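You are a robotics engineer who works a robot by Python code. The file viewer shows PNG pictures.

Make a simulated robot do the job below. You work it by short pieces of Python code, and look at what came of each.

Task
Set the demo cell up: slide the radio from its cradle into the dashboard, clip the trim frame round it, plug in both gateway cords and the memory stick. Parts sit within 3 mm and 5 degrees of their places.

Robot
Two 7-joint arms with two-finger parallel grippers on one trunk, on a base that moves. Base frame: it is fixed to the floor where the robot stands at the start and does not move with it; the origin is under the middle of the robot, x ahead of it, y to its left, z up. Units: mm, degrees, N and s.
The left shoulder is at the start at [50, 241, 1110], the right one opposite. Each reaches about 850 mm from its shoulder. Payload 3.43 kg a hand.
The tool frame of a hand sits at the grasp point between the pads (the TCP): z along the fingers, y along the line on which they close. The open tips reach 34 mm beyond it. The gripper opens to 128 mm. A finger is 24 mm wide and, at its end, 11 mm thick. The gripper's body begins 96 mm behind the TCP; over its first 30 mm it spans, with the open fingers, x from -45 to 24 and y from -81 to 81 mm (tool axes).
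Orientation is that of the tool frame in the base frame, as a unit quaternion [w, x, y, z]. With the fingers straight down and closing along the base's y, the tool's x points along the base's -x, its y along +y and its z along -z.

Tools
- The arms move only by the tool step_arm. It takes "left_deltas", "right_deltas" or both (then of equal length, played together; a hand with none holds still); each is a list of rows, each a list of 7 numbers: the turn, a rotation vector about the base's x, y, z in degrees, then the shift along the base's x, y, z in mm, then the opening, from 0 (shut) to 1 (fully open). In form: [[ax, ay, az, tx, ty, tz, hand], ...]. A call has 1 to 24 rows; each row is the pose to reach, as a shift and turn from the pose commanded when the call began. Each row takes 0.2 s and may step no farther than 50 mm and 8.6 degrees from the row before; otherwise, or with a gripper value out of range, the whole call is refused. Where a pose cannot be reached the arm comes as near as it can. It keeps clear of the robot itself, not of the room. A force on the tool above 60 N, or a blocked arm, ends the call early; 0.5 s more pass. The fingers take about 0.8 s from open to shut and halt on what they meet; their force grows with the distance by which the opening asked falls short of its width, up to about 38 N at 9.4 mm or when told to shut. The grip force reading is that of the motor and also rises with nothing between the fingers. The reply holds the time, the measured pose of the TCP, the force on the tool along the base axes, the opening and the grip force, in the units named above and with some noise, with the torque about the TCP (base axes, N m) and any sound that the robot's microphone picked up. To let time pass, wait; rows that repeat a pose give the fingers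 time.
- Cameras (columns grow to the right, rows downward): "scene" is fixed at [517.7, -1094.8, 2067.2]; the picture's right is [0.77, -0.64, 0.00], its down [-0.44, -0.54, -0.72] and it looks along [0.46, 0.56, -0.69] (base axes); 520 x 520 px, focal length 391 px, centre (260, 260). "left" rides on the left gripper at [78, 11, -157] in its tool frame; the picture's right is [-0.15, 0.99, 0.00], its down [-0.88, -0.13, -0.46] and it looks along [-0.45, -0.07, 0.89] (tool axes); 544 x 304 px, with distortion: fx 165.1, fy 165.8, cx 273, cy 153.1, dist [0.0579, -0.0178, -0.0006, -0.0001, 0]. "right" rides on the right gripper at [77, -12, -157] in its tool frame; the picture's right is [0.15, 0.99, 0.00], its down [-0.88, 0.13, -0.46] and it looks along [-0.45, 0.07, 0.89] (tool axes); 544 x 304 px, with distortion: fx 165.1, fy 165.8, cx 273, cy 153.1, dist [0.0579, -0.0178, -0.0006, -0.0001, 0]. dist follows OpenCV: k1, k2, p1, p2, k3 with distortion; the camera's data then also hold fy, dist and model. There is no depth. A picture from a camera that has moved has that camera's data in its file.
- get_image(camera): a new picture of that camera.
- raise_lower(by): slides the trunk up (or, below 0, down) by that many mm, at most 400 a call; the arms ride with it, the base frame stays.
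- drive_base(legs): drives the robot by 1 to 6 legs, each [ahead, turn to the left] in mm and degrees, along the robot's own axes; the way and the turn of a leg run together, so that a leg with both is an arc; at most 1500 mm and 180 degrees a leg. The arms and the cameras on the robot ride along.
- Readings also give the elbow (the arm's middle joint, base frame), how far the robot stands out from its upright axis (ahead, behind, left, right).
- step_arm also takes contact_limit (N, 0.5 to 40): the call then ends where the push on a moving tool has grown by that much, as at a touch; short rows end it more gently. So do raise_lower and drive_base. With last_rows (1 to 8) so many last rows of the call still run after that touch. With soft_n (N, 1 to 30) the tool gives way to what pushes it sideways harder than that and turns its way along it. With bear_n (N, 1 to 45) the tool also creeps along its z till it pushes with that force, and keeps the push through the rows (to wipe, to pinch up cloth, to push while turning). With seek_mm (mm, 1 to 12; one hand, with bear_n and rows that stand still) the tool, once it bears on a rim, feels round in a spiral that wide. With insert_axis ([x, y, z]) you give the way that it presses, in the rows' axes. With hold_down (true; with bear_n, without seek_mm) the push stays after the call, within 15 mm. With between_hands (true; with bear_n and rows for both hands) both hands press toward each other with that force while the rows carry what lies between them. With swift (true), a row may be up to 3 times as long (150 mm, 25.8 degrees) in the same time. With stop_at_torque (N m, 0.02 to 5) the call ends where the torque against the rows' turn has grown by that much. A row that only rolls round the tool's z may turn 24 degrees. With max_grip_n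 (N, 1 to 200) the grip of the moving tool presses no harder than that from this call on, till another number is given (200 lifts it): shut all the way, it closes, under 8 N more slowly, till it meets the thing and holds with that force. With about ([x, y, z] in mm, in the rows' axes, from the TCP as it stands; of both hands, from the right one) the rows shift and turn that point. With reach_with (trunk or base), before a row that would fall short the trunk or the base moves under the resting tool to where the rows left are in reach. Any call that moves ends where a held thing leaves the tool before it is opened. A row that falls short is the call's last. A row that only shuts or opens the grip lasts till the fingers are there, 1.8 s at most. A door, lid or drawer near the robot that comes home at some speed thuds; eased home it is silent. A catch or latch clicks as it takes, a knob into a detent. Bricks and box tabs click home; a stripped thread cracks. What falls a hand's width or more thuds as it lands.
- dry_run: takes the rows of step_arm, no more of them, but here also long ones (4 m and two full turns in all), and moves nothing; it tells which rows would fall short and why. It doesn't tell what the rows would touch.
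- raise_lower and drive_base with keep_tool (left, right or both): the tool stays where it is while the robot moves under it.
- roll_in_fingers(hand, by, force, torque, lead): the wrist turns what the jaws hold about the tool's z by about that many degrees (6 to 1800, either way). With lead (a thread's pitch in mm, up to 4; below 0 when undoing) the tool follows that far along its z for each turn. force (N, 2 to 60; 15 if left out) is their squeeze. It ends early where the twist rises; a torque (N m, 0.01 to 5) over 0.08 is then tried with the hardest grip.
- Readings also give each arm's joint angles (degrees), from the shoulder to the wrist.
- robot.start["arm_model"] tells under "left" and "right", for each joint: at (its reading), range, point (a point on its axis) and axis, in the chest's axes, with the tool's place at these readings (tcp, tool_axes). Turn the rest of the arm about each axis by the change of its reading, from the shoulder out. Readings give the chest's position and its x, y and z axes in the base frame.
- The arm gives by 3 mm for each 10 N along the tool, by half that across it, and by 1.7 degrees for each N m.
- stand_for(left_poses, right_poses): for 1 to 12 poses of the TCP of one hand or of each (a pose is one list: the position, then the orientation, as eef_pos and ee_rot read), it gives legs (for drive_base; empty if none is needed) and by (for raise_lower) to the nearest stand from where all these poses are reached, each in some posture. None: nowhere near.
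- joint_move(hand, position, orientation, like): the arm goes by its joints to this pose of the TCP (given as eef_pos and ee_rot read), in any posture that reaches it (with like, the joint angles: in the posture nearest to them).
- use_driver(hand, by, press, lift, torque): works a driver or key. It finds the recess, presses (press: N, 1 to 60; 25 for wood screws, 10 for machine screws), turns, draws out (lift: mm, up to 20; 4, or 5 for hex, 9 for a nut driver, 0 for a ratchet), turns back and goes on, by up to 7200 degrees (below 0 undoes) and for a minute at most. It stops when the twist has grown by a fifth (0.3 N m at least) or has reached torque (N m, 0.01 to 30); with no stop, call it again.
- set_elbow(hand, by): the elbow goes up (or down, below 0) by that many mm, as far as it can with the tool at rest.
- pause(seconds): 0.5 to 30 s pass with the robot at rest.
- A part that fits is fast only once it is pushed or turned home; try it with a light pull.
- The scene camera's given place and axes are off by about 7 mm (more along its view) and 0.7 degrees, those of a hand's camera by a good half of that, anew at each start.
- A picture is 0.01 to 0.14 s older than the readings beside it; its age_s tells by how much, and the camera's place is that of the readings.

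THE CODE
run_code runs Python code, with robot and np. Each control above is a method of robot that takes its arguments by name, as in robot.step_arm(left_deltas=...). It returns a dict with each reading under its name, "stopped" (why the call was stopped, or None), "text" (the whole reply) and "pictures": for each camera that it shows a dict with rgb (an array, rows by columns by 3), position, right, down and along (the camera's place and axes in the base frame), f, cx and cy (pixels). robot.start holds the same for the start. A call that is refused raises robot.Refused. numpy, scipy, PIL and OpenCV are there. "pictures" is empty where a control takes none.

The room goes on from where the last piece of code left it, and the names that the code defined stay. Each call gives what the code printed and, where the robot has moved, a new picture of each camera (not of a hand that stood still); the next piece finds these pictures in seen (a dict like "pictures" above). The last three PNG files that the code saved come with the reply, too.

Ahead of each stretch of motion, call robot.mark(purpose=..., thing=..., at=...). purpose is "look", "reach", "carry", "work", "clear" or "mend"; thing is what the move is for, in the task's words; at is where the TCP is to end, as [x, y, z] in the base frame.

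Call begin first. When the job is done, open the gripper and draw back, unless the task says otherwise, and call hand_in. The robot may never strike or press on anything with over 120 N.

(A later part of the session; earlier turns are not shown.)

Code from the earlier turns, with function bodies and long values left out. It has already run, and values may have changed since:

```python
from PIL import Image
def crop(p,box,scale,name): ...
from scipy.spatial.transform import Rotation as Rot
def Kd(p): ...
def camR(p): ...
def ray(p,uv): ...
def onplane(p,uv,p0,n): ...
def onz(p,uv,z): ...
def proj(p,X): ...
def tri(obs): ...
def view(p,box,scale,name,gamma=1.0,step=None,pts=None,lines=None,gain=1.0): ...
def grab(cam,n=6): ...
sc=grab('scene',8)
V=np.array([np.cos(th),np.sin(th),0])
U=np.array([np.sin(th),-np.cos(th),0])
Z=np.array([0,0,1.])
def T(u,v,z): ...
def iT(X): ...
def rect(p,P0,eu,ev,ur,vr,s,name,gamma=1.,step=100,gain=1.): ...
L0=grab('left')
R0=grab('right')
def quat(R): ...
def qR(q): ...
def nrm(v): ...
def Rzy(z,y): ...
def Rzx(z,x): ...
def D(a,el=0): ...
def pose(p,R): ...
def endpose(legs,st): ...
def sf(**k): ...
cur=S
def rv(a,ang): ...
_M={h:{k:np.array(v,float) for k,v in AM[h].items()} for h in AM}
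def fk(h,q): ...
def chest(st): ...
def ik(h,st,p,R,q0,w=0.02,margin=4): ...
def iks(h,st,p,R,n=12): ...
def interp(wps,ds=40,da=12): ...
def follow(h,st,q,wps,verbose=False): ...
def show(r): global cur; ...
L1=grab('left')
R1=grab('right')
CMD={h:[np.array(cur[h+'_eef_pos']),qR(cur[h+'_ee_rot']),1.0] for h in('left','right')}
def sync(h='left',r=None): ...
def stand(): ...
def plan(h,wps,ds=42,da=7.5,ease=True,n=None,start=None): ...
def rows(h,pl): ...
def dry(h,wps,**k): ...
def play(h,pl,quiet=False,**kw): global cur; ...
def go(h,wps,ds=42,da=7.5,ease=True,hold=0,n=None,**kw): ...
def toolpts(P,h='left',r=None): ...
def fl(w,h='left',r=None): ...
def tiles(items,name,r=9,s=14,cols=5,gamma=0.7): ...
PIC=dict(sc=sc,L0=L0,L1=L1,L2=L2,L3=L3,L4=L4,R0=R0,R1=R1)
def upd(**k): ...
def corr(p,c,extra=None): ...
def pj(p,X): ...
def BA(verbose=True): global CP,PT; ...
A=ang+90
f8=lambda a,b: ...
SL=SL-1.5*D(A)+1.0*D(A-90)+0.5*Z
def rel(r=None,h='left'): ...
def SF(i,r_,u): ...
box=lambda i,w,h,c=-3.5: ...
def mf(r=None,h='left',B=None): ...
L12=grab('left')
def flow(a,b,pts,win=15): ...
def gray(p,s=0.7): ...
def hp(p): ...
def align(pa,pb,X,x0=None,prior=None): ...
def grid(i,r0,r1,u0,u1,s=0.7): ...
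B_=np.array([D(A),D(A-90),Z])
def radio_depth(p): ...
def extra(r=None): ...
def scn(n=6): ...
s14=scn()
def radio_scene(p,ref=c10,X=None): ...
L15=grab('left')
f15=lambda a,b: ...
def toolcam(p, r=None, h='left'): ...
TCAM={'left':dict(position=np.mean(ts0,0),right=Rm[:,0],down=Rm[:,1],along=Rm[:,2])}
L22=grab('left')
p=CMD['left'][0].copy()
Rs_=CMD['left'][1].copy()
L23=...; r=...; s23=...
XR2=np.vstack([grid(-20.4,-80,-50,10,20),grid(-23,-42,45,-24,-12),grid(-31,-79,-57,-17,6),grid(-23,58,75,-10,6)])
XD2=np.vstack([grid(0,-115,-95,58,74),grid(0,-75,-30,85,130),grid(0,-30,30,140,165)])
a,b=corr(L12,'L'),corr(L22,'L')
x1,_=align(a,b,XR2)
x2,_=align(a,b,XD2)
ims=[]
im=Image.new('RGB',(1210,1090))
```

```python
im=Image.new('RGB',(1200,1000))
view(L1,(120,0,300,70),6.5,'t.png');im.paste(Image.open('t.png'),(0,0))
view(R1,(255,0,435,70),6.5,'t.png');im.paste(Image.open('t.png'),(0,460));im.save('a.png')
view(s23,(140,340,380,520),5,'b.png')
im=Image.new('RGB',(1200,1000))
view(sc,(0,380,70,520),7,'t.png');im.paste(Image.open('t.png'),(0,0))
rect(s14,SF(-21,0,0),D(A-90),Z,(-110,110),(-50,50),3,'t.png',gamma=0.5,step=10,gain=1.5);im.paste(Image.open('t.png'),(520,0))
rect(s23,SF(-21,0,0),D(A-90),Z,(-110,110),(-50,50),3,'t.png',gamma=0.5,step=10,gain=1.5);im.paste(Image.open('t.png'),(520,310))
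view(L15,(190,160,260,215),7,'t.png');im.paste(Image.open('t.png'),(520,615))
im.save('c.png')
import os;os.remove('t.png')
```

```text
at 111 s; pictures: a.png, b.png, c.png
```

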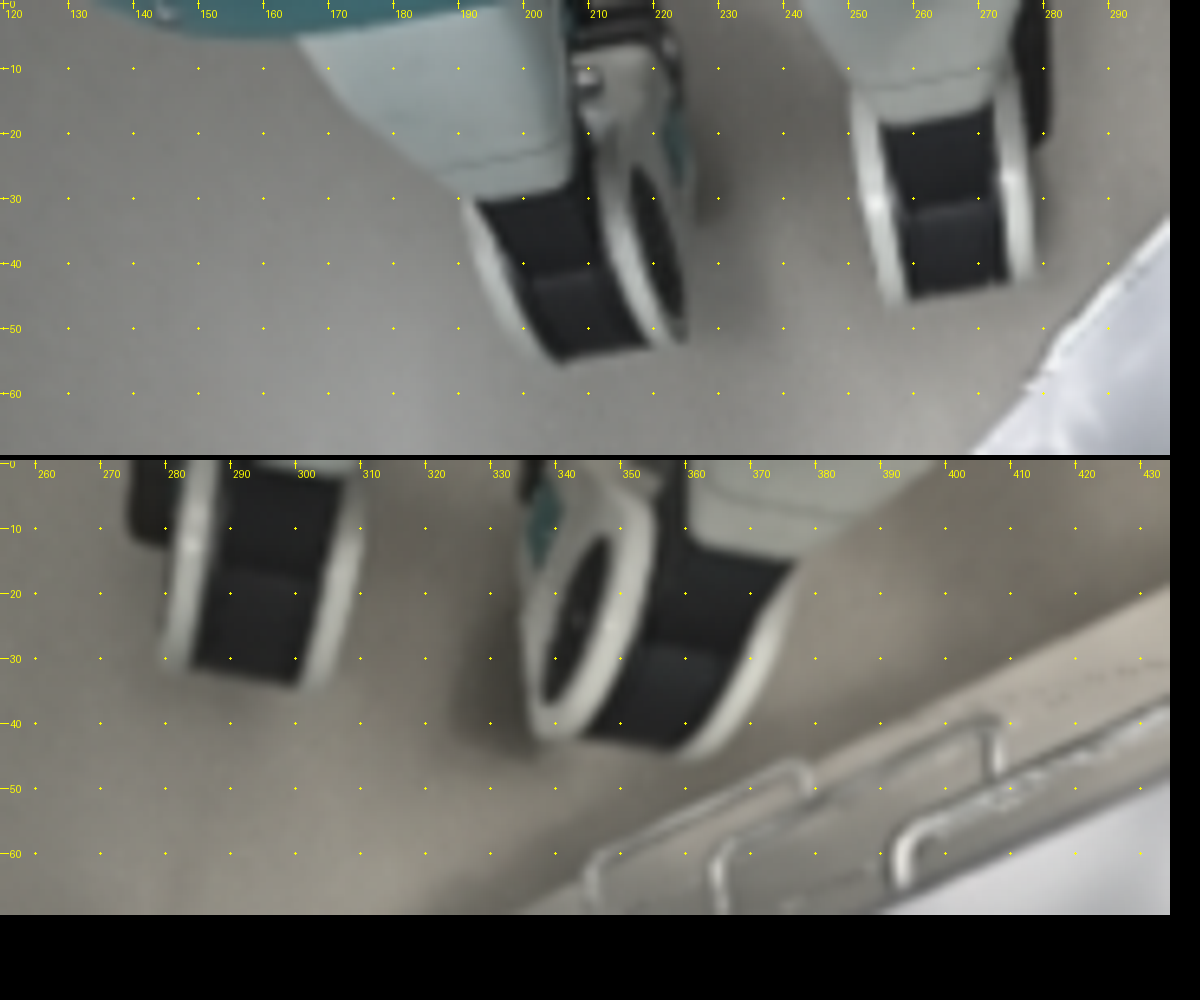

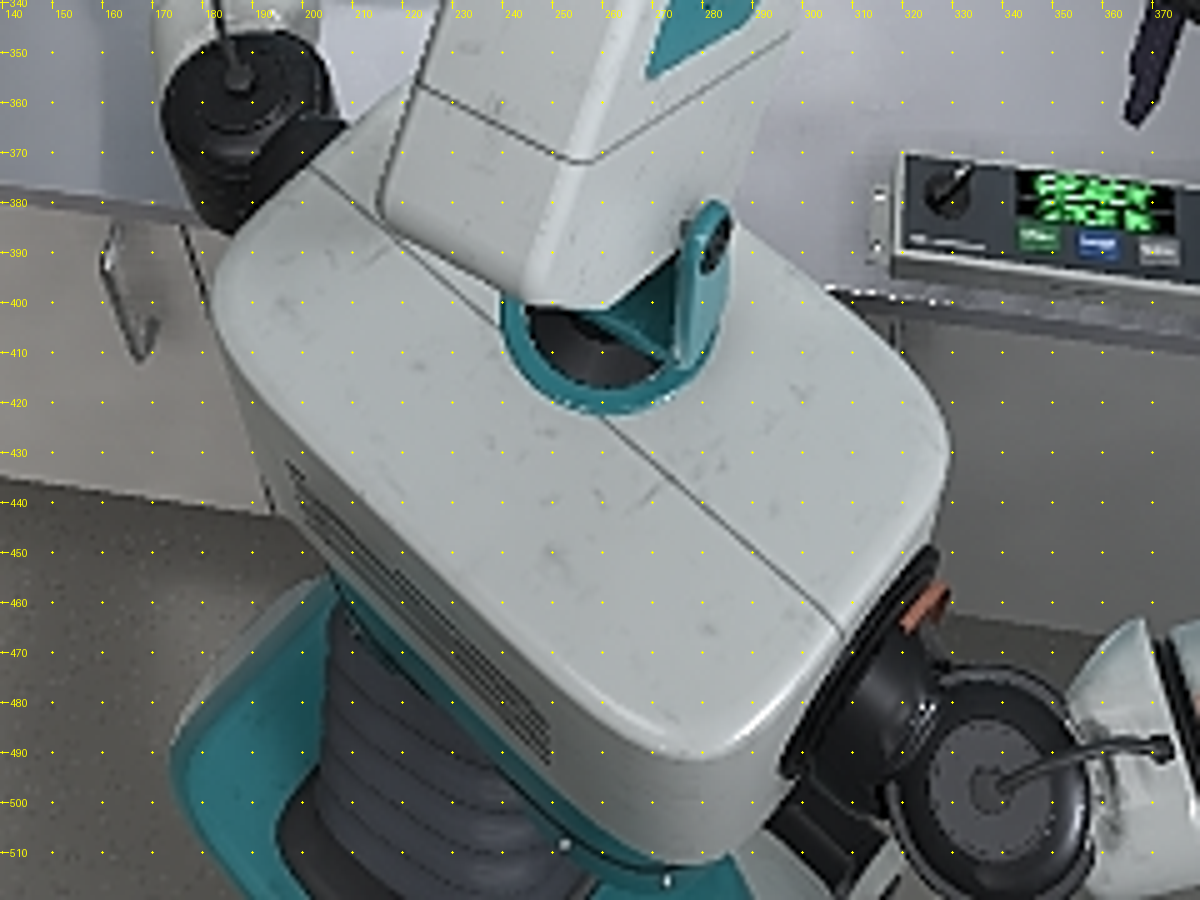

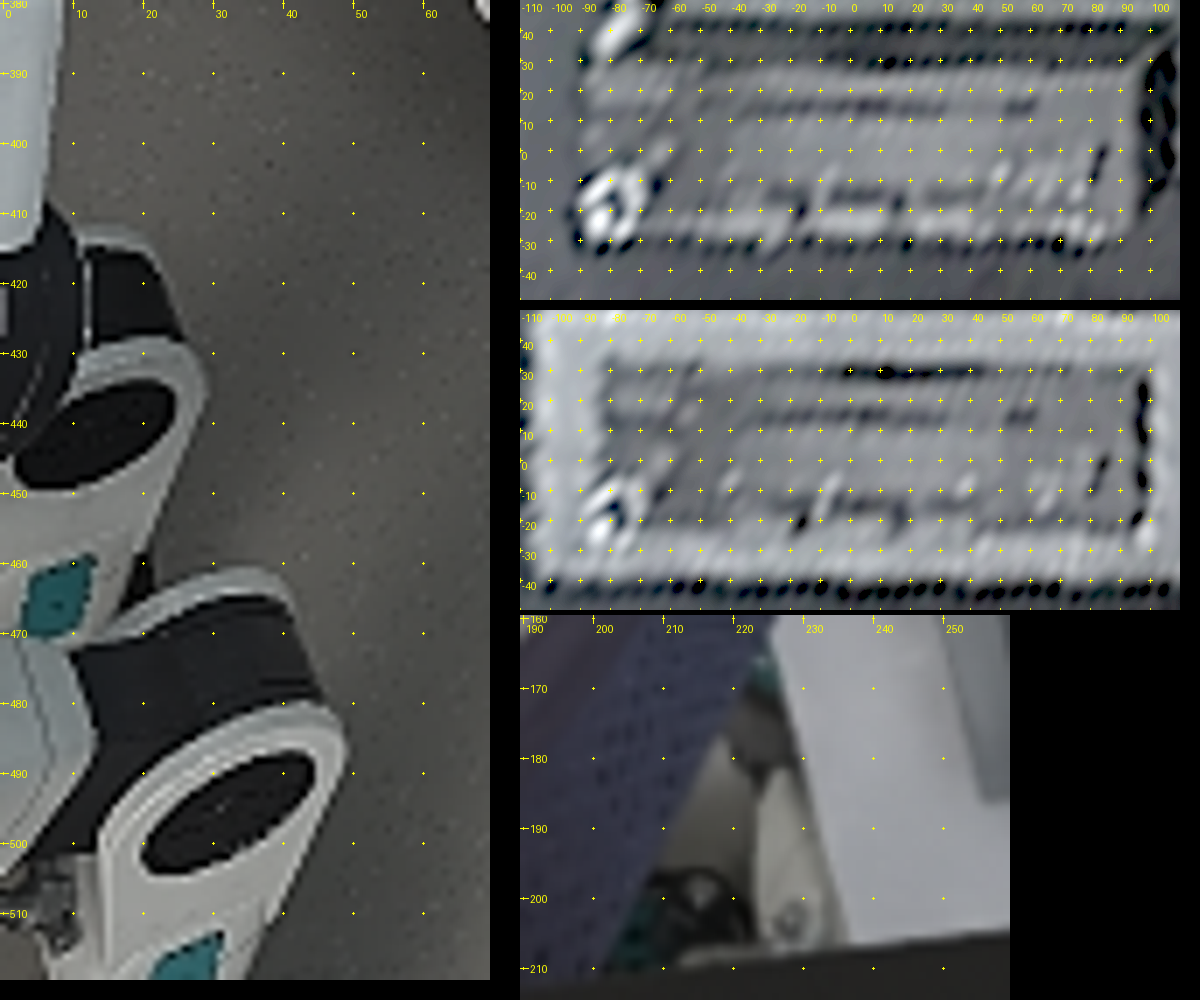

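```python
def robo(X,st=None):
    c,Rc=chest(st or stand());x=Rc.T@(X-c);x[2]=X[2];return x.round()
for uv in [(174,492),(186,470),(200,456),(189,519)]:
    print(uv,[robo(onz(CP['sc'],uv,z)).tolist() for z in (700,780,860,940)])
for uv in [(133,0),(155,5),(197,0),(166,6),(175,18)]:
    print('L',uv,[robo(onz(CP['L1'],uv,z)).tolist() for z in (600,700,780,860,940)])
for uv in [(397,0),(380,13)]:
    print('R',uv,[robo(onz(CP['R1'],uv,z)).tolist() for z in (600,700,780,860,940)])
print('wheel',robo(onz(CP['L1'],(281,15),100)),robo(onz(CP['R1'],(274,8),100)))
st0=(iT([0,0,0])[0],iT([0,0,0])[1],47,1110)
print(tri([(CP['L0'],(192.5,30.5)),(CP['R0'],(287.5,0.5))]),tri([(CP['L0'],(272.5,14.5)),(CP['R0'],(377.5,15))]))
for uv in [(222,166),(212,203),(203,208),(228,205),(224,178)]:
    c,Rc=chest(stand());print(uv,robo(onplane(CP['L15'],uv,c+Rc@[0,170,0],Rc[:,1])))
# table front edge and handles
for uv in [(43.2,364),(150,377),(318,398.7),(454.5,416)]: print(iT(onz(CP['sc'],uv,760)))
for uv in [(135,215),(60,336)]: print(iT(onz(CP['sc'],uv,760)))
for uv in [(182,0),(205,85),(236,205)]: print('L15',iT(onz(CP['L15'],uv,760)))
for uv in [(150,382),(400,410.5)]: print('thick',iT(onplane(CP['sc'],uv,T(0,0,0),V)))
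```

```text
(174, 492) [[-153.0, 174.0, 700.0], [-159.0, 148.0, 780.0], [-165.0, 121.0, 860.0], [-171.0, 94.0, 940.0]]
(186, 470) [[-86.0, 194.0, 700.0], [-96.0, 166.0, 780.0], [-106.0, 138.0, 860.0], [-116.0, 110.0, 940.0]]
(200, 456) [[-27.0, 192.0, 700.0], [-40.0, 164.0, 780.0], [-54.0, 136.0, 860.0], [-67.0, 108.0, 940.0]]
(189, 519) [[-170.0, 85.0, 700.0], [-175.0, 63.0, 780.0], [-180.0, 41.0, 860.0], [-185.0, 20.0, 940.0]]
L (133, 0) [[30.0, -277.0, 600.0], [64.0, -219.0, 700.0], [91.0, -172.0, 780.0], [118.0, -125.0, 860.0], [145.0, -79.0, 940.0]]
L (155, 5) [[52.0, -213.0, 600.0], [83.0, -164.0, 700.0], [107.0, -124.0, 780.0], [132.0, -85.0, 860.0], [157.0, -45.0, 940.0]]
L (197, 0) [[58.0, -73.0, 600.0], [88.0, -43.0, 700.0], [112.0, -19.0, 780.0], [136.0, 5.0, 860.0], [160.0, 29.0, 940.0]]
L (166, 6) [[59.0, -179.0, 600.0], [89.0, -134.0, 700.0], [113.0, -98.0, 780.0], [136.0, -63.0, 860.0], [160.0, -27.0, 940.0]]
L (175, 18) [[92.0, -163.0, 600.0], [117.0, -121.0, 700.0], [137.0, -87.0, 780.0], [157.0, -53.0, 860.0], [178.0, -19.0, 940.0]]
R (397, 0) [[100.0, 150.0, 600.0], [133.0, 99.0, 700.0], [160.0, 58.0, 780.0], [186.0, 17.0, 860.0], [213.0, -24.0, 940.0]]
R (380, 13) [[136.0, 114.0, 600.0], [163.0, 68.0, 700.0], [186.0, 31.0, 780.0], [208.0, -5.0, 860.0], [230.0, -42.0, 940.0]]
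wheel [ 36. 225. 100.] [  54. -227.  100.]
(array([ 104.68, -168.8 ,  457.55]), [array([0.3, 0.5]), array([ 0. , -0.7])]) (array([103.18, 167.5 , 474.55]), [array([0.1, 0.3]), array([ 0.1, -0.4])])
(222, 166) [-97. 170.  66.]
(212, 203) [-58. 170. 387.]
(203, 208) [-86. 170. 432.]
(228, 205) [ 21. 170. 365.]
(224, 178) [-53. 170. 174.]
[ -4.07   2.94 760.  ]
[416.98   1.2  760.  ]
[1032.25   -6.02  760.  ]
[1492.34  -10.22  760.  ]
[  9.95 938.58 760.  ]
[ -3.96 131.51 760.  ]
L15 [  7.16   9.54 760.  ]
L15 [ 96.75   7.71 760.  ]
L15 [328.19   2.53 760.  ]
thick [409.83   0.   724.09]
thick [1319.92    0.    733.16]
at 111 s; pictures: none, as the robot has not moved
```

```python
for u in (350,500,650,800):
  for v in (500,540,570,600):
    print(u,v,end=' '); r=sf(left_poses=[pose(T(u,v,830),Rzx(-Z,-V))])
m=_M['left'];q=m['at'].copy()
for e in (2,6,10,15,20,30):
    q[3]=e;_,_,P=fk('left',q);print(e,np.linalg.norm(P[5]-P[1]).round(1),end='; ')
view(sc,(140,370,340,470),6,'a.png')
view(R1,(300,0,500,110),6,'b.png')
view(R0,(180,85,320,195),6,'c.png')
```

```text
350 500   stand uv [ 225.81 -265.36] head(table) -3.6 by 0.0 [[0.0, -60.3], [-604.7, 0.0], [0.0, 0.3]]
350 540   stand uv [ 225.81 -265.36] head(table) -3.6 by 0.0 [[0.0, -60.3], [-604.7, 0.0], [0.0, 0.3]]
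350 570   stand uv [-294.73  170.55] head(table) -33.6 by 0.0 [[0.0, -79.4], [-1220.9, 0.0], [0.0, -10.6]]
350 600   stand uv [-294.73  170.55] head(table) -33.6 by 0.0 [[0.0, -79.4], [-1220.9, 0.0], [0.0, -10.6]]
500 500   stand uv [ 558.71 -306.96] head(table) 26.4 by 0.0 [[0.0, -56.3], [-270.4, 0.0], [0.0, 26.3]]
500 540    legs: None
by: None
500 570    legs: None
by: None
500 600    legs: None
by: None
650 500   stand uv [ 558.71 -306.96] head(table) -3.6 by 0.0 [[0.0, -56.3], [-270.4, 0.0], [0.0, -3.7]]
650 540    legs: None
by: None
650 570    legs: None
by: None
650 600    legs: None
by: None
800 500    legs: None
by: None
800 540    legs: None
by: None
800 570    legs: None
by: None
800 600    legs: None
by: None
2 610.6; 6 611.3; 10 611.2; 15 610.0; 20 607.7; 30 599.6;
at 111 s; pictures: scene, a.png, b.png, c.png
```

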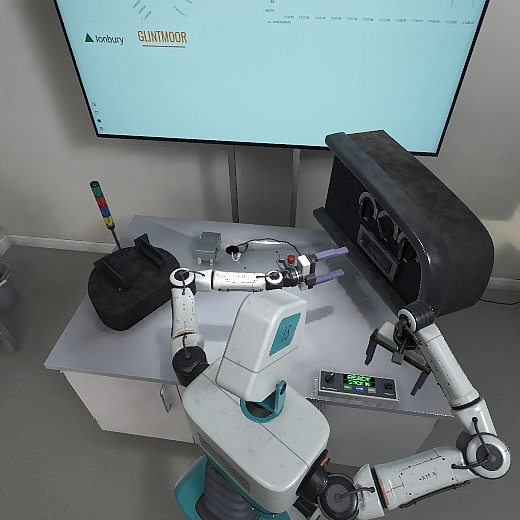

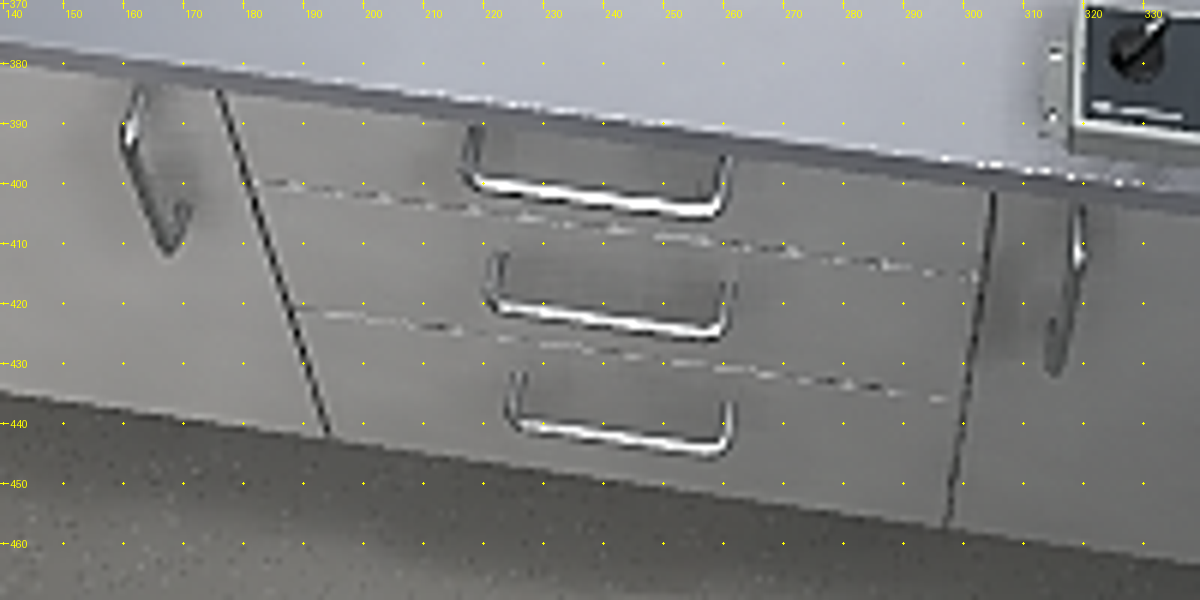

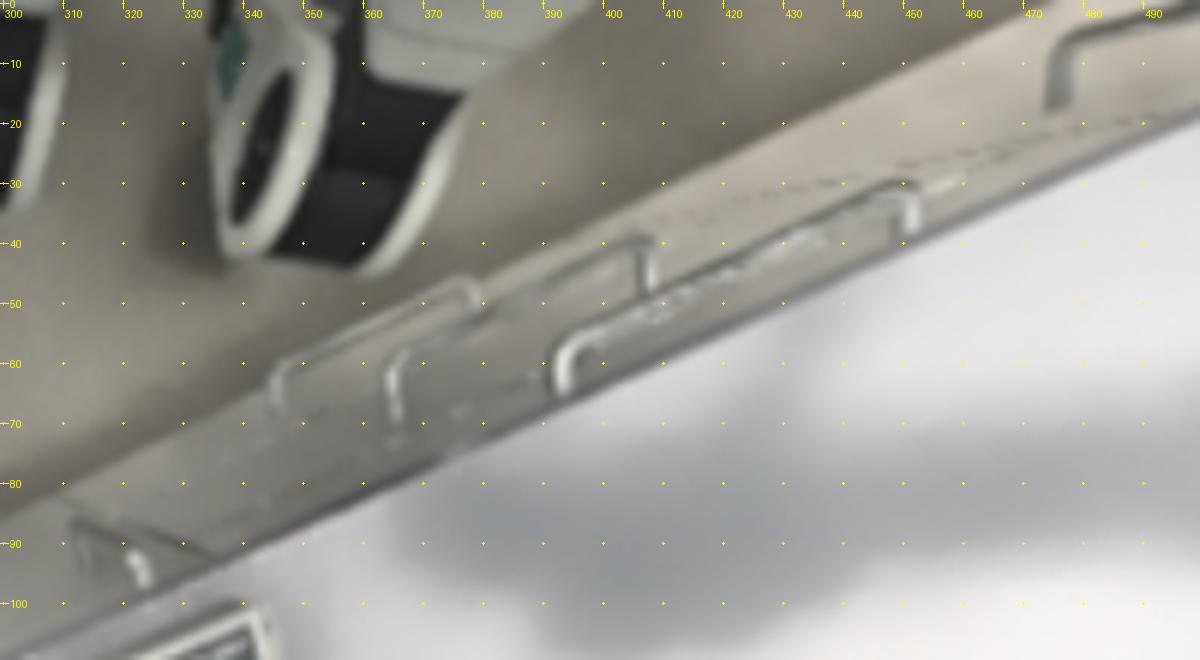

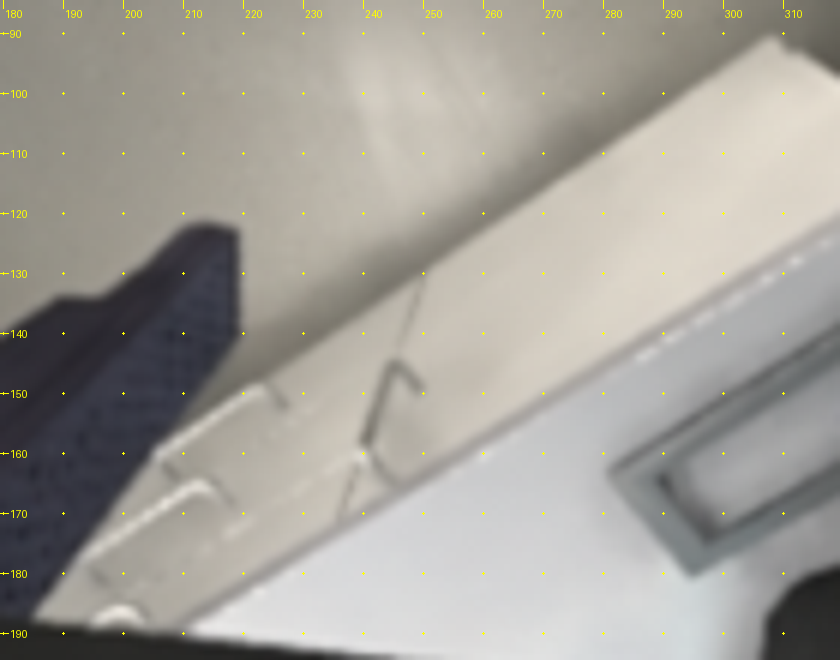

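```python
for n,o in dict(topL=dict(sc=(217.7,399.8),R1=(451.5,29)),topR=dict(sc=(259.7,404.8),R1=(392.5,57)),midL=dict(sc=(221,420),R1=(407,38)),lowL=dict(sc=(224.3,440),R1=(378.5,45)),lowR=dict(sc=(260.5,444.8),R1=(345,61.5)),foot=dict(sc=(226,431.5),R1=(379,51.5),R0=(227,152.5)),door=dict(sc=(167.5,412),R0=(245,144),R1=(476,6.5)),doortop=dict(sc=(160.3,393),R0=(239.5,160)),doorfoot=dict(sc=(170.5,403.5),R0=(250,149.5),R1=(475.5,18)),cabBL=dict(sc=(101,429),R0=(308,90.3))).items():
    X,e=tri([(CP[c],uv) for c,uv in o.items()]);print(n,iT(X).round(),e)
```

```text
topL [665.  -9. 665.] [array([-0.,  0.]), array([-0.,  0.])]
topR [825.  -9. 666.] [array([0. , 0.1]), array([0.1, 0.1])]
midL [664.  -7. 483.] [array([0.1, 0.5]), array([0.4, 0.3])]
lowL [661.  -5. 279.] [array([-0.1, -0.2]), array([-0.2, -0.1])]
lowR [825.  -7. 284.] [array([-0., -0.]), array([-0.,  0.])]
foot [665.  27. 288.] [array([0.3, 0.4]), array([0.5, 0.6]), array([-0.2, -0.3])]
door [443.  -6. 497.] [array([0.9, 0.1]), array([ 0.3, -0.1]), array([ 0.9, -0.6])]
doortop [442.  -8. 665.] [array([ 0.1, -0.3]), array([-0.1, -0.2])]
doorfoot [442.  32. 495.] [array([0.5, 0.1]), array([ 0.1, -0.3]), array([ 0.6, -0. ])]
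cabBL [ 19.  31. 117.] [array([ 0., -0.]), array([-0., -0.])]
at 111 s; pictures: none, as the robot has not moved
```

```python
sync()
zt=D(124,-35);Rl=Rzy(zt,-Z);wl=T(745,445,1030);pl_=wl+236*zt
print(iT(pl_),iT(pl_+Rl@TCAM['left']['position']))
W=[(T(880,470,1040),Rzx(D(70,-25),-Z),1.0),(pl_,Rl,1.0)]
print(follow('left',stand(),np.array(cur['left_joint angles']),W,True));dry('left',W)
def vcam(p,R,h='left'):
    q=dict(L23);t=TCAM[h];q.update(position=p+R@t['position'],right=R@t['right'],down=R@t['down'],along=R@t['along']);return corr(q,'L')
print(pj(vcam(pl_,Rl),np.array([T(528,666,809),T(528,744,809),T(632,686,766),T(658,755,766)])))
for uv in [(125,160),(110,118),(0,95)]: print(iT(onz(CP['R1'],uv,0)))
```

```text
[636.9  605.27 894.64] [776.04 537.27 975.64]
Traceback (most recent call last):
  File "code60", line 6, in <module>
    print(follow('left',stand(),np.array(cur['left_joint angles']),W,True));dry('left',W)
          ~~~~~~^^^^^^^^^^^^^^^^^^^^^^^^^^^^^^^^^^^^^^^^^^^^^^^^^^^^^^^^^^
  File "code11", line 11, in follow
    for p,R,last in interp(wps,60,15):
                    ~~~~~~^^^^^^^^^^^
  File "code11", line 5, in interp
    for (p0,R0_),(p1,R1_) in zip(wps[:-1],wps[1:]):
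                 ^^^^^^^^
ValueError: too many values to unpack (expected 2)
at 111 s; pictures: none, as the robot has not moved
```

```python
print(follow('left',stand(),np.array(cur['left_joint angles']),[w[:2] for w in W],True));dry('left',W)
def vcam(p,R,h='left'):
    q=dict(L23);t=TCAM[h];q.update(position=p+R@t['position'],right=R@t['right'],down=R@t['down'],along=R@t['along']);return corr(q,'L')
print(pj(vcam(pl_,Rl),np.array([T(528,666,809),T(528,744,809),T(632,686,766),T(658,755,766)])))
for uv in [(125,160),(110,118),(0,95)]: print(iT(onz(CP['R1'],uv,0)))
```

```text
[ 880.  470. 1040.] [ 79.  60. -70.  98.  33. -61.  60.] 0.0 elbow [ 536.  151. 1084.]
    [637. 605. 895.] [ 68.  39. -48.  37.   8. -66. 159.] 0.1 elbow [ 635.  165. 1029.]
(np.float64(0.1), 13, 17, array([ 68.07,  38.79, -47.61,  36.92,   7.63, -66.22, 158.86]))
32 rows; left hand would fall short: row 21, 22, 23, 24 (row 21: joint 7 at its end (1 is at the shoulder); short by 16.0 mm and 199.0 degrees; another posture of the arm reaches the last pose; with reach_with the robot looks for a place from which the rows are in reach)
[[278.78 144.28]
 [257.88 117.41]
 [308.2   85.56]
 [287.09  44.66]]
[2617.88  -32.32    0.  ]
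[2430.66 -344.42    0.  ]
[3017.11 -806.34    0.  ]
at 111 s; pictures: scene
```

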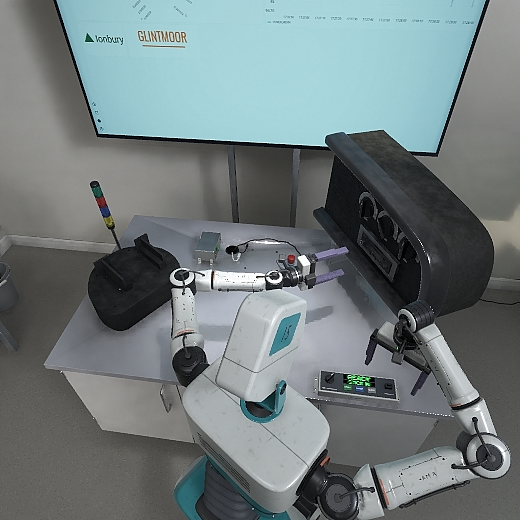

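```python
sync('right')
c_,Rc_=chest(stand());c_[2]=0
def RB(x,y,z): return c_+Rc_@np.array([x,y,z],float)
def probe(az,z,pitch,rs,show_=True):
    d=Rc_@np.array([np.cos(np.radians(az)),np.sin(np.radians(az)),0]);zt=-d*np.cos(np.radians(pitch))-Z*np.sin(np.radians(pitch))
    R=Rot.from_rotvec(nrm(np.cross(-Z,zt))*np.radians(90-pitch)).as_matrix()@CMD['right'][1]
    pl=[(RB(380,-350,800),CMD['right'][1],0)]+[(c_+d*r_+z*Z-34*zt,R,0) for r_ in rs]
    t=robot.dry_run(right_deltas=rows('right',pl))['text'];print(az,z,list(rs)[:3],t)
rs=range(340,100,-20)
probe(-90,500,65,rs);probe(-90,745,50,rs);probe(-90,350,70,rs);probe(-20,500,70,rs)
```

```text
-90 500 [340, 320, 300] right hand would fall short: row 6, 7, 8, 9, 10, 11, 12, 13 (row 6: the arm would meet the robot's body; short by 22.0 mm and 0.0 degrees; no clear posture reaches the last pose from here; it does with the base 200.0 mm ahead and 0.0 to the left; with reach_with the robot looks for a place from which the rows are in reach)
-90 745 [340, 320, 300] right hand would fall short: row 2, 3, 4, 5, 6, 7, 8, 9, 10, 11, 12, 13 (row 2: joint 7 at its end (1 is at the shoulder); short by 166.0 mm and 17.0 degrees; no clear posture reaches the last pose from here; it does with the base 200.0 mm ahead and 0.0 to the left; with reach_with the robot looks for a place from which the rows are in reach)
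-90 350 [340, 320, 300] right hand would fall short: row 2, 3, 4, 5, 6, 7, 8, 9, 10, 11, 12, 13 (row 2: the arm would meet the robot's body; short by 40.0 mm and 1.0 degrees; no clear posture reaches the last pose from here; it does with the base -300.0 mm ahead and 0.0 to the left; with reach_with the robot looks for a place from which the rows are in reach)
-20 500 [340, 320, 300] right hand would fall short: row 9, 10, 11, 12, 13 (row 9: the arm would meet the robot's body; short by 12.0 mm and 0.0 degrees; no clear posture reaches the last pose from here; it does with the base -100.0 mm ahead and 0.0 to the left; with reach_with the robot looks for a place from which the rows are in reach)
at 111 s; pictures: scene
```

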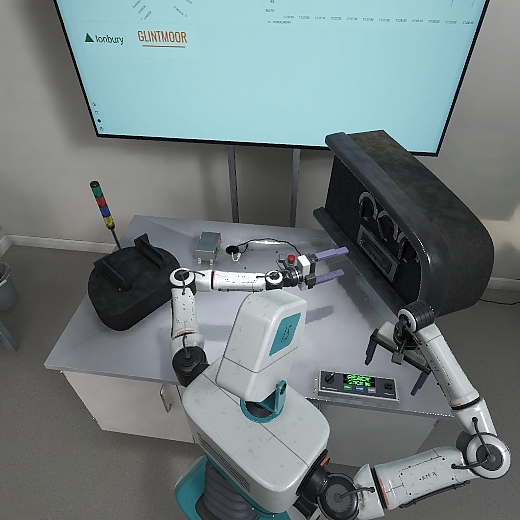

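```python
import re
def vprobe(az,rad,zs):
    d=Rc_@np.array([np.cos(np.radians(az)),np.sin(np.radians(az)),0]);zt=nrm(-Z-0.12*d);out=[]
    for sg in (-1,):
        R=Rzx(zt,sg*d)
        pl=[(RB(380,-350,800),CMD['right'][1],1),(c_+d*(rad+80)+zs[0]*Z-34*zt,R,1)]+[(c_+d*rad+z*Z-34*zt,R,1) for z in zs]
        t=robot.dry_run(right_deltas=rows('right',pl))['text'];m=re.search(r'\(row (\d+): ([^;]*); short by ([\d.]+)',t)
        print(az,rad,'->',(zs[int(m.group(1))-3] if int(m.group(1))>2 else 'early',m.group(2),m.group(3)) if m else t)
zs=list(range(460,230,-15))
for az in(-90,-60,-30,0):
    for rad in (340,310,290,270,250): vprobe(az,rad,zs)
```

```text
-90 340 -> (235, 'the arm is stretched', '11.0')
-90 310 -> (235, 'the arm is stretched', '5.0')
-90 290 -> (295, "the arm would meet the robot's body", '12.0')
-90 270 -> (400, "the arm would meet the robot's body", '13.0')
-90 250 -> (445, "the arm would meet the robot's body", '13.0')
-60 340 -> (235, 'the arm is stretched', '16.0')
-60 310 -> (400, "the arm would meet the robot's body", '12.0')
-60 290 -> (400, "the arm would meet the robot's body", '14.0')
-60 270 -> (460, "the arm would meet the robot's body", '8.0')
-60 250 -> (460, "the arm would meet the robot's body", '29.0')
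-30 340 -> (280, 'the arm is stretched', '17.0')
-30 310 -> (280, 'the arm is stretched', '7.0')
-30 290 -> (310, "the arm would meet the robot's body", '13.0')
-30 270 -> (385, "the arm would meet the robot's body", '15.0')
-30 250 -> (460, "the arm would meet the robot's body", '18.0')
0 340 -> (370, 'the arm is stretched', '13.0')
0 310 -> (355, "the arm would meet the robot's body", '9.0')
0 290 -> (340, 'the arm is stretched', '14.0')
0 270 -> (385, "the arm would meet the robot's body", '15.0')
0 250 -> (385, "the arm would meet the robot's body", '15.0')
at 111 s; pictures: scene
```

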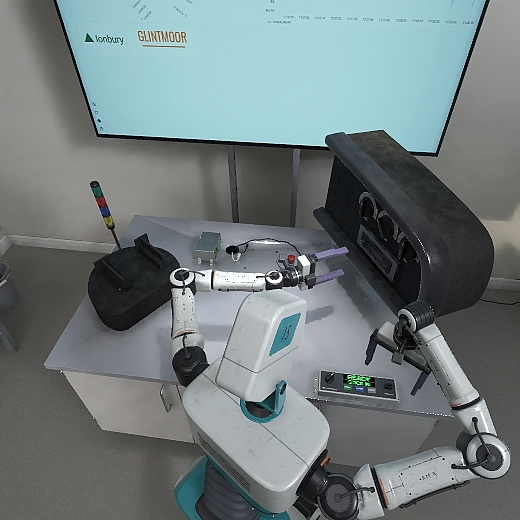

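```python
zt=D(112,-25);Rl=Rzx(zt,Z);wl=T(800,425,1020);pl_=wl+236*zt
W=[(T(930,500,1040),Rzx(D(65,-12),Z+D(155)),0.6),(pl_,Rl,0.35)]
print(iT(pl_),pj(vcam(pl_,Rl),np.array([T(528,666,809),T(528,744,809),T(632,686,766),T(658,755,766)])))
o=follow('left',stand(),np.array(cur['left_joint angles']),[w[:2] for w in W],True);print(o);dry('left',W)
q=o[3]
for st in [(829,-309,h,1110) for h in (45,30,15,-4)]+[(u,-302,-4,1110) for u in (770,700,640)]:
    q,e,P=ik('left',st,pl_,Rl,q,w=0.05);print(st,q.round(),round(e,1),iT(P[3]).round())
```

```text
[719.88 623.31 920.26] [[195.79 152.56]
 [215.35 125.78]
 [251.4  166.06]
 [273.08 143.58]]
    [ 930.  500. 1040.] [ 110.   51. -123.   90.   12.  -41.  -32.] 0.0 elbow [ 575.  159. 1171.]
    [720. 623. 920.] [  96.   34. -136.   42.   52.  -48.  -81.] 0.1 elbow [ 667.  176. 1124.]
(np.float64(0.1), 10, 18, array([  96.17,   34.01, -136.41,   41.71,   51.81,  -48.48,  -81.09]))
16 rows; every row is in reach
(829, -309, 45, 1110) [ 107.   56. -142.   61.   42.  -54.  -74.] 0.1 [ 645.  201. 1147.]
(829, -309, 30, 1110) [ 116.   90. -133.   74.   25.  -62.  -84.] 0.1 [ 615.  204. 1105.]
(829, -309, 15, 1110) [ 108.  117. -113.   79.   18.  -60.  -95.] 0.0 [ 629.  182. 1065.]
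(829, -309, -4, 1110) [  99.  141. -103.   73.   21.  -49. -100.] 0.0 [ 684.  152. 1071.]
(770, -302, -4, 1110) [ 100.  137. -104.   78.   18.  -57.  -96.] 0.0 [ 642.  174. 1068.]
(700, -302, -4, 1110) [ 102.  129. -107.   78.   18.  -65.  -92.] 0.0 [ 608.  198. 1066.]
(640, -302, -4, 1110) [ 104.  121. -109.   76.   18.  -70.  -89.] 0.0 [ 587.  219. 1068.]
at 111 s; pictures: scene
```

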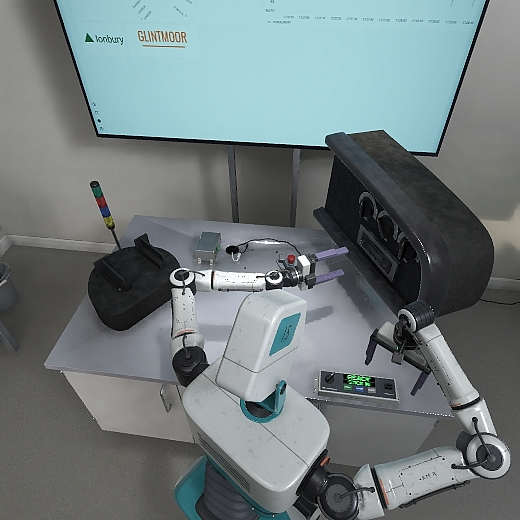

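```python
zt=D(130,-27);Rl=Rzx(zt,Z);wl=T(790,425,1010);pl_=wl+236*zt
W=[(T(930,500,1040),Rzx(D(68,-12),Z+D(158)),0.9),(pl_,Rl,1.0)]
print(iT(pl_),pj(vcam(pl_,Rl),np.array([T(528,666,809),T(528,744,809),T(632,686,766),T(658,755,766)])))
dry('left',W)
robot.mark(purpose='reach',thing='gateway cords',at=[float(x) for x in T(655,730,790)])
r=go('left',W)
L24=grab('left',8);PIC['L24']=L24;r24=cur
view(L24,(210,80,350,200),9,'a.png')
rect(corr(L24,'L'),T(528,0,0),V,Z,(605,785),(750,840),6.5,'b.png',step=10)
rect(corr(L24,'L'),T(0,0,766),U,V,(540,700),(620,800),5.5,'c.png',step=10)
```

```text
[654.84 586.08 902.86] [[250.14 124.67]
 [272.89 101.91]
 [300.34 151.86]
 [328.42 133.85]]
18 rows; every row is in reach
t=115.5 stopped=None
 left uvz=[656.5 587.2 902.6] z=[-0.573  0.685 -0.449] y=[ 0.768  0.641 -0.002] F=[1.  0.  0.1] Tq=[-0.01 -0.02  0.01] w=126.0 gf=0.1 q=[  91.   38. -123.   42.   47.  -66.  -79.] elbow=[ 654.  177. 1108.]
 chest [ 828.9 -309.3 1110.5] head 56.4 out [731.0, 280.0, 695.0, 490.0]
 >> left joints allow a turn about the tool's z of: [90.0, -260.0]
at 115 s; pictures: scene, left, a.png, b.png, c.png
```

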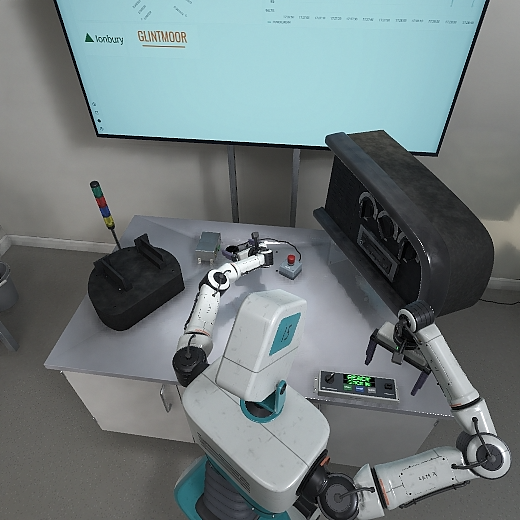

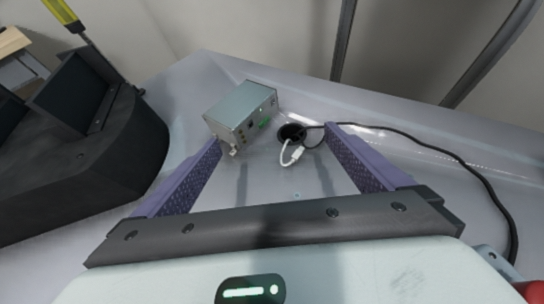

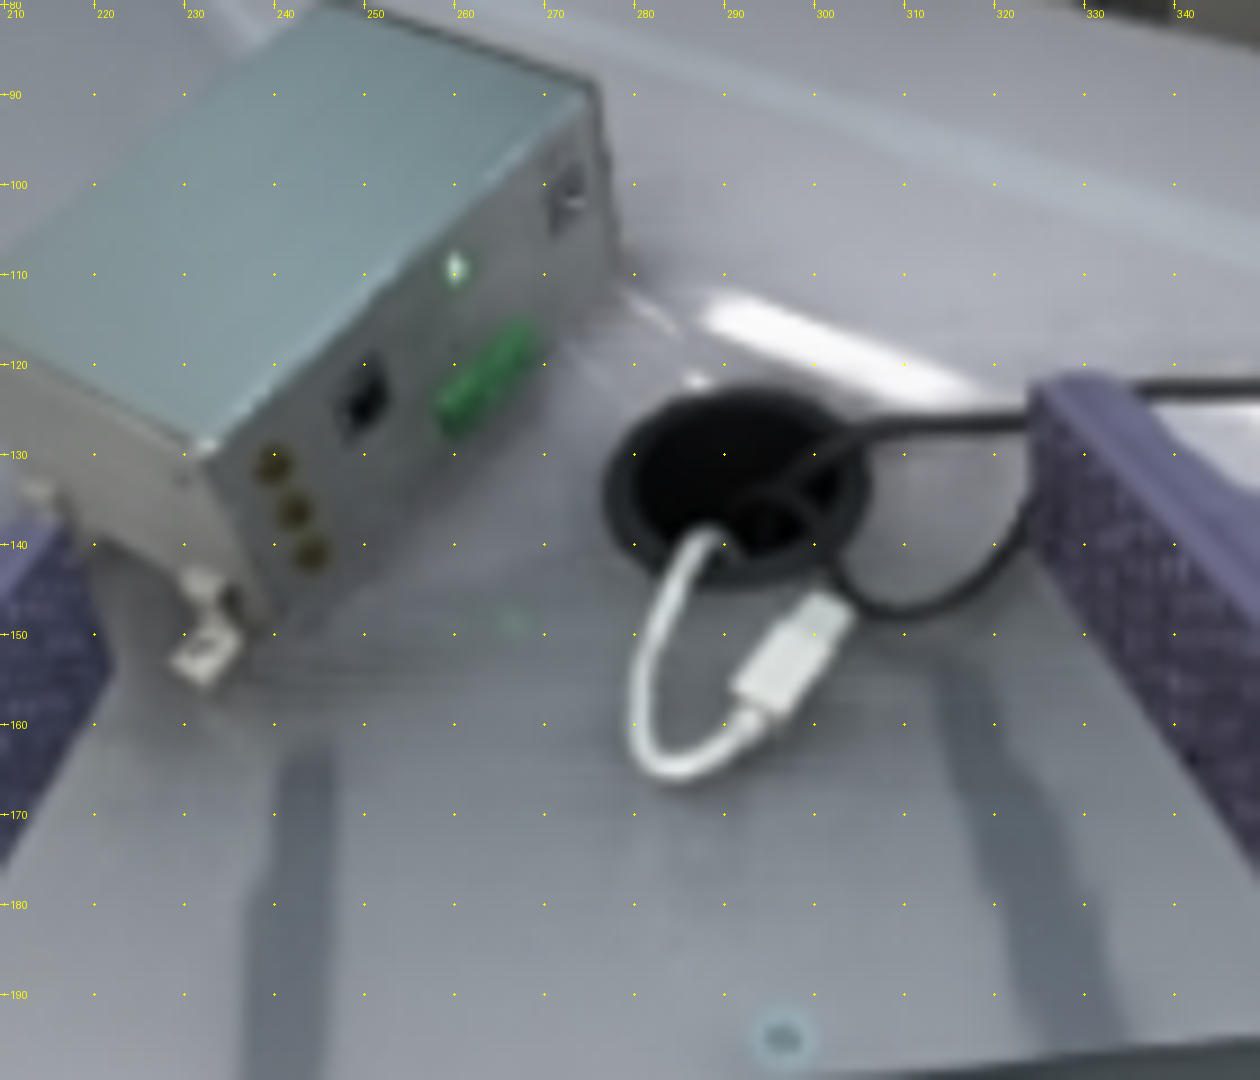

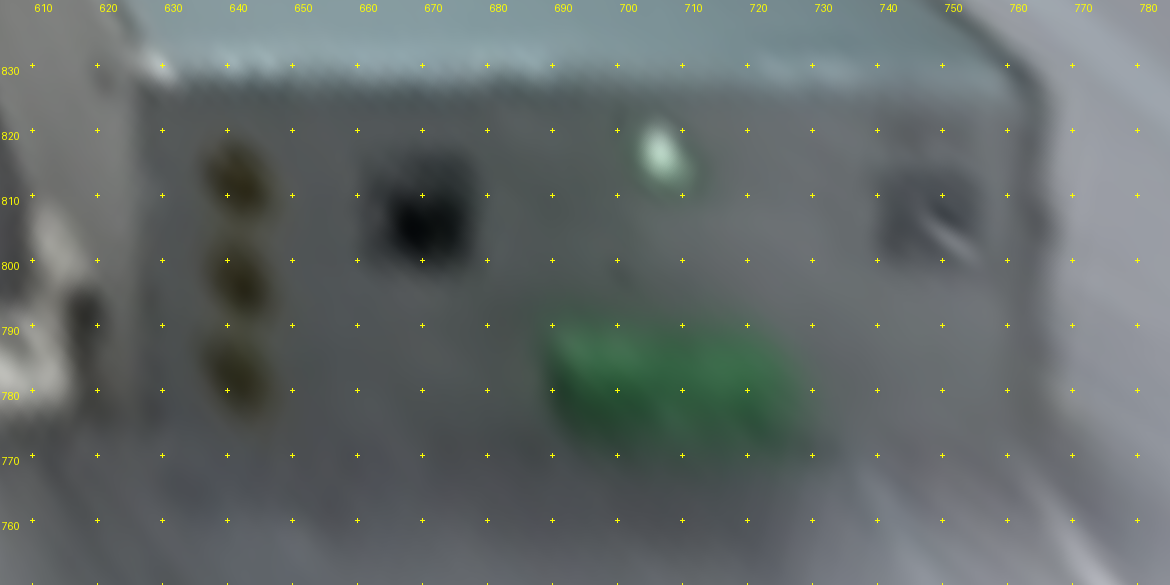

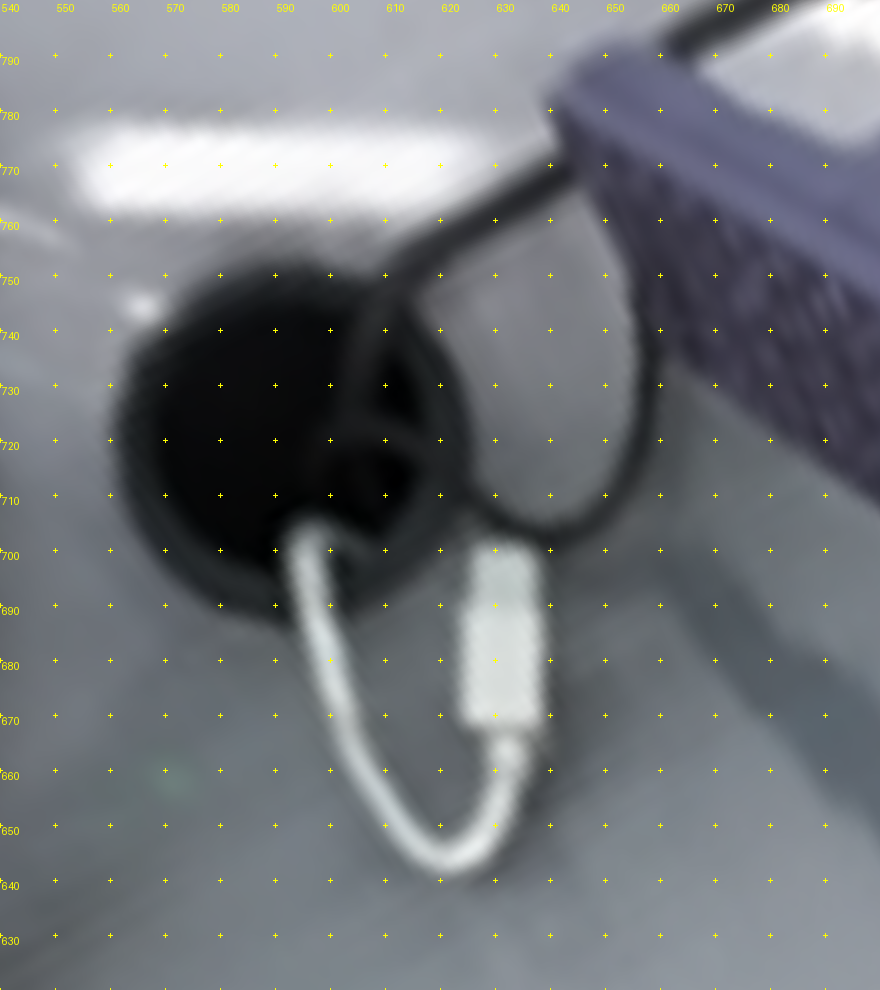

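```python
st=stand();c,Rc=chest(st)
for q in ([25,10,-25,115,0,-70,0],[25,10,-25,115,0,70,0],[30,10,-30,110,-10,90,-90],[20,10,-35,110,-10,90,-110]):
    a,b,P=fk('right',q);print(q,'tcp',a.round(),'z',b[:,2],'x',b[:,0],'elbow',P[3].round(),'wrist',P[5].round())
# left travel pose, robot axes
def RBc(x,y,z): c,Rc=chest(stand());return c+Rc@np.array([x,y,z],float)
out=Rc@nrm([0.26,0.97,0]);Rtv=Rzx(nrm(-Z+0.25*out),out)
wl=RBc(200,700,150);ptv=wl+236*Rtv[:,2];print(iT(ptv))
print(follow('left',st,np.array(cur['left_joint angles']),[(ptv,Rtv)],True));dry('left',[(ptv,Rtv,0.3)])
for q,P in iks('left',st,ptv,Rtv,16): print(q.round(),(Rc.T@(P[3]-c)).round())
stL=(-263,715,-73,1040)
for nm,p,R in [('rj pick',T(632,676,766),Rzx(D(0,-80),-V)),('dc pick',T(658,750,765),Rzx(D(0,-74),-V)),('rj ins',T(556,668,808),Rzx(-Z,U)),('dc ins',T(545,747,808),Rzx(-Z,U))]:
    q,e,P=ik('left',stL,p-28*R[:,2],R,[90,90,-90,40,90,-90,-130],w=0.01);print(nm,q.round(),round(e,1),iT(P[3]).round())
for uv in [(441,75),(473,0)]: print('shelf R0',[iT(onz(CP['R0'],uv,z)).round().tolist() for z in (0,150)])
print('post',tri([(CP['R0'],(441,75)),(CP['L0'],(396,32))]),iT(tri([(CP['R0'],(441,75)),(CP['L0'],(396,32))])[0]))
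view(R0,(400,0,544,140),6,'a.png');view(L0,(380,0,544,140),6,'b.png')
```

```text
[25, 10, -25, 115, 0, -70, 0] tcp [ 602. -111. -181.] z [ 0.9   0.17 -0.41] x [-0.31 -0.42 -0.86] elbow [ 196. -287. -270.] wrist [ 390. -151.  -85.]
[25, 10, -25, 115, 0, 70, 0] tcp [ 274. -119.  119.] z [-0.49  0.14  0.86] x [0.81 0.43 0.39] elbow [ 196. -287. -270.] wrist [ 390. -151.  -85.]
[30, 10, -30, 110, -10, 90, -90] tcp [221. -95.  60.] z [-0.79  0.14  0.6 ] x [ 0.22 -0.84  0.49] elbow [ 219. -285. -257.] wrist [ 406. -128.  -82.]
[20, 10, -35, 110, -10, 90, -110] tcp [217. -80.  22.] z [-0.67  0.11  0.74] x [ 0.14 -0.95  0.27] elbow [ 171. -284. -283.] wrist [ 374. -106. -152.]
[ 318.71  287.57 1031.55]
    [ 319.  288. 1032.] [ 102.  104.  -68.   76.   67. -111. -142.] 0.2 elbow [ 370.  -13. 1106.]
(np.float64(0.2), 4, 29, array([ 101.8 ,  104.05,  -67.74,   76.02,   67.44, -111.  , -141.69]))
13 rows; every row is in reach
[  79.  107.  -55.   76. -103.  104.   41.] [-23. 542.  25.]
[  86.  106.  -58.   76.   74. -106. -140.] [-19. 544.  16.]
[ 34. 124. -47.  76. -69.  78.  39.] [-29. 505. 144.]
[ 67. 111. -50.  76. -96.  99.  41.] [-32. 537.  49.]
[130.  28.  86.  76.  59.  71. -30.] [252. 404. 170.]
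[  84.  106.  -58.   76.   75. -106. -140.] [-20. 543.  18.]
[ 10. 137. -56.  76. -39.  62.  26.] [ 25. 464. 215.]
[  94.   36.   63.   76.  -79. -103.  145.] [287. 440.  27.]
[ 93.  37.  62.  76. 103. 105. -35.] [286. 442.  20.]
[115.  30.  77.  76.  77.  84. -35.] [282. 413. 115.]
rj pick [-62. 111.  -5.  24. -24.  67. -79.] 1.3 [ 291.  722. 1073.]
dc pick [-62. 112. -44.  26.  20.  59. -96.] 0.1 [ 291.  729. 1076.]
rj ins [  95.   88.  -87.   45.   84.  -96. -150.] 0.0 [ 287.  799. 1044.]
dc ins [  91.  100.  -83.   53.   85.  -96. -154.] 0.0 [ 268.  860. 1042.]
shelf R0 [[-767.0, 487.0, 0.0], [-661.0, 404.0, 150.0]]
shelf R0 [[-995.0, 171.0, 0.0], [-862.0, 126.0, 150.0]]
post (array([216.23, 938.88,   3.54]), [array([ 0.1, -0.3]), array([0. , 0.3])]) [-765.92  483.47    3.54]
at 115 s; pictures: scene, a.png, b.png
```

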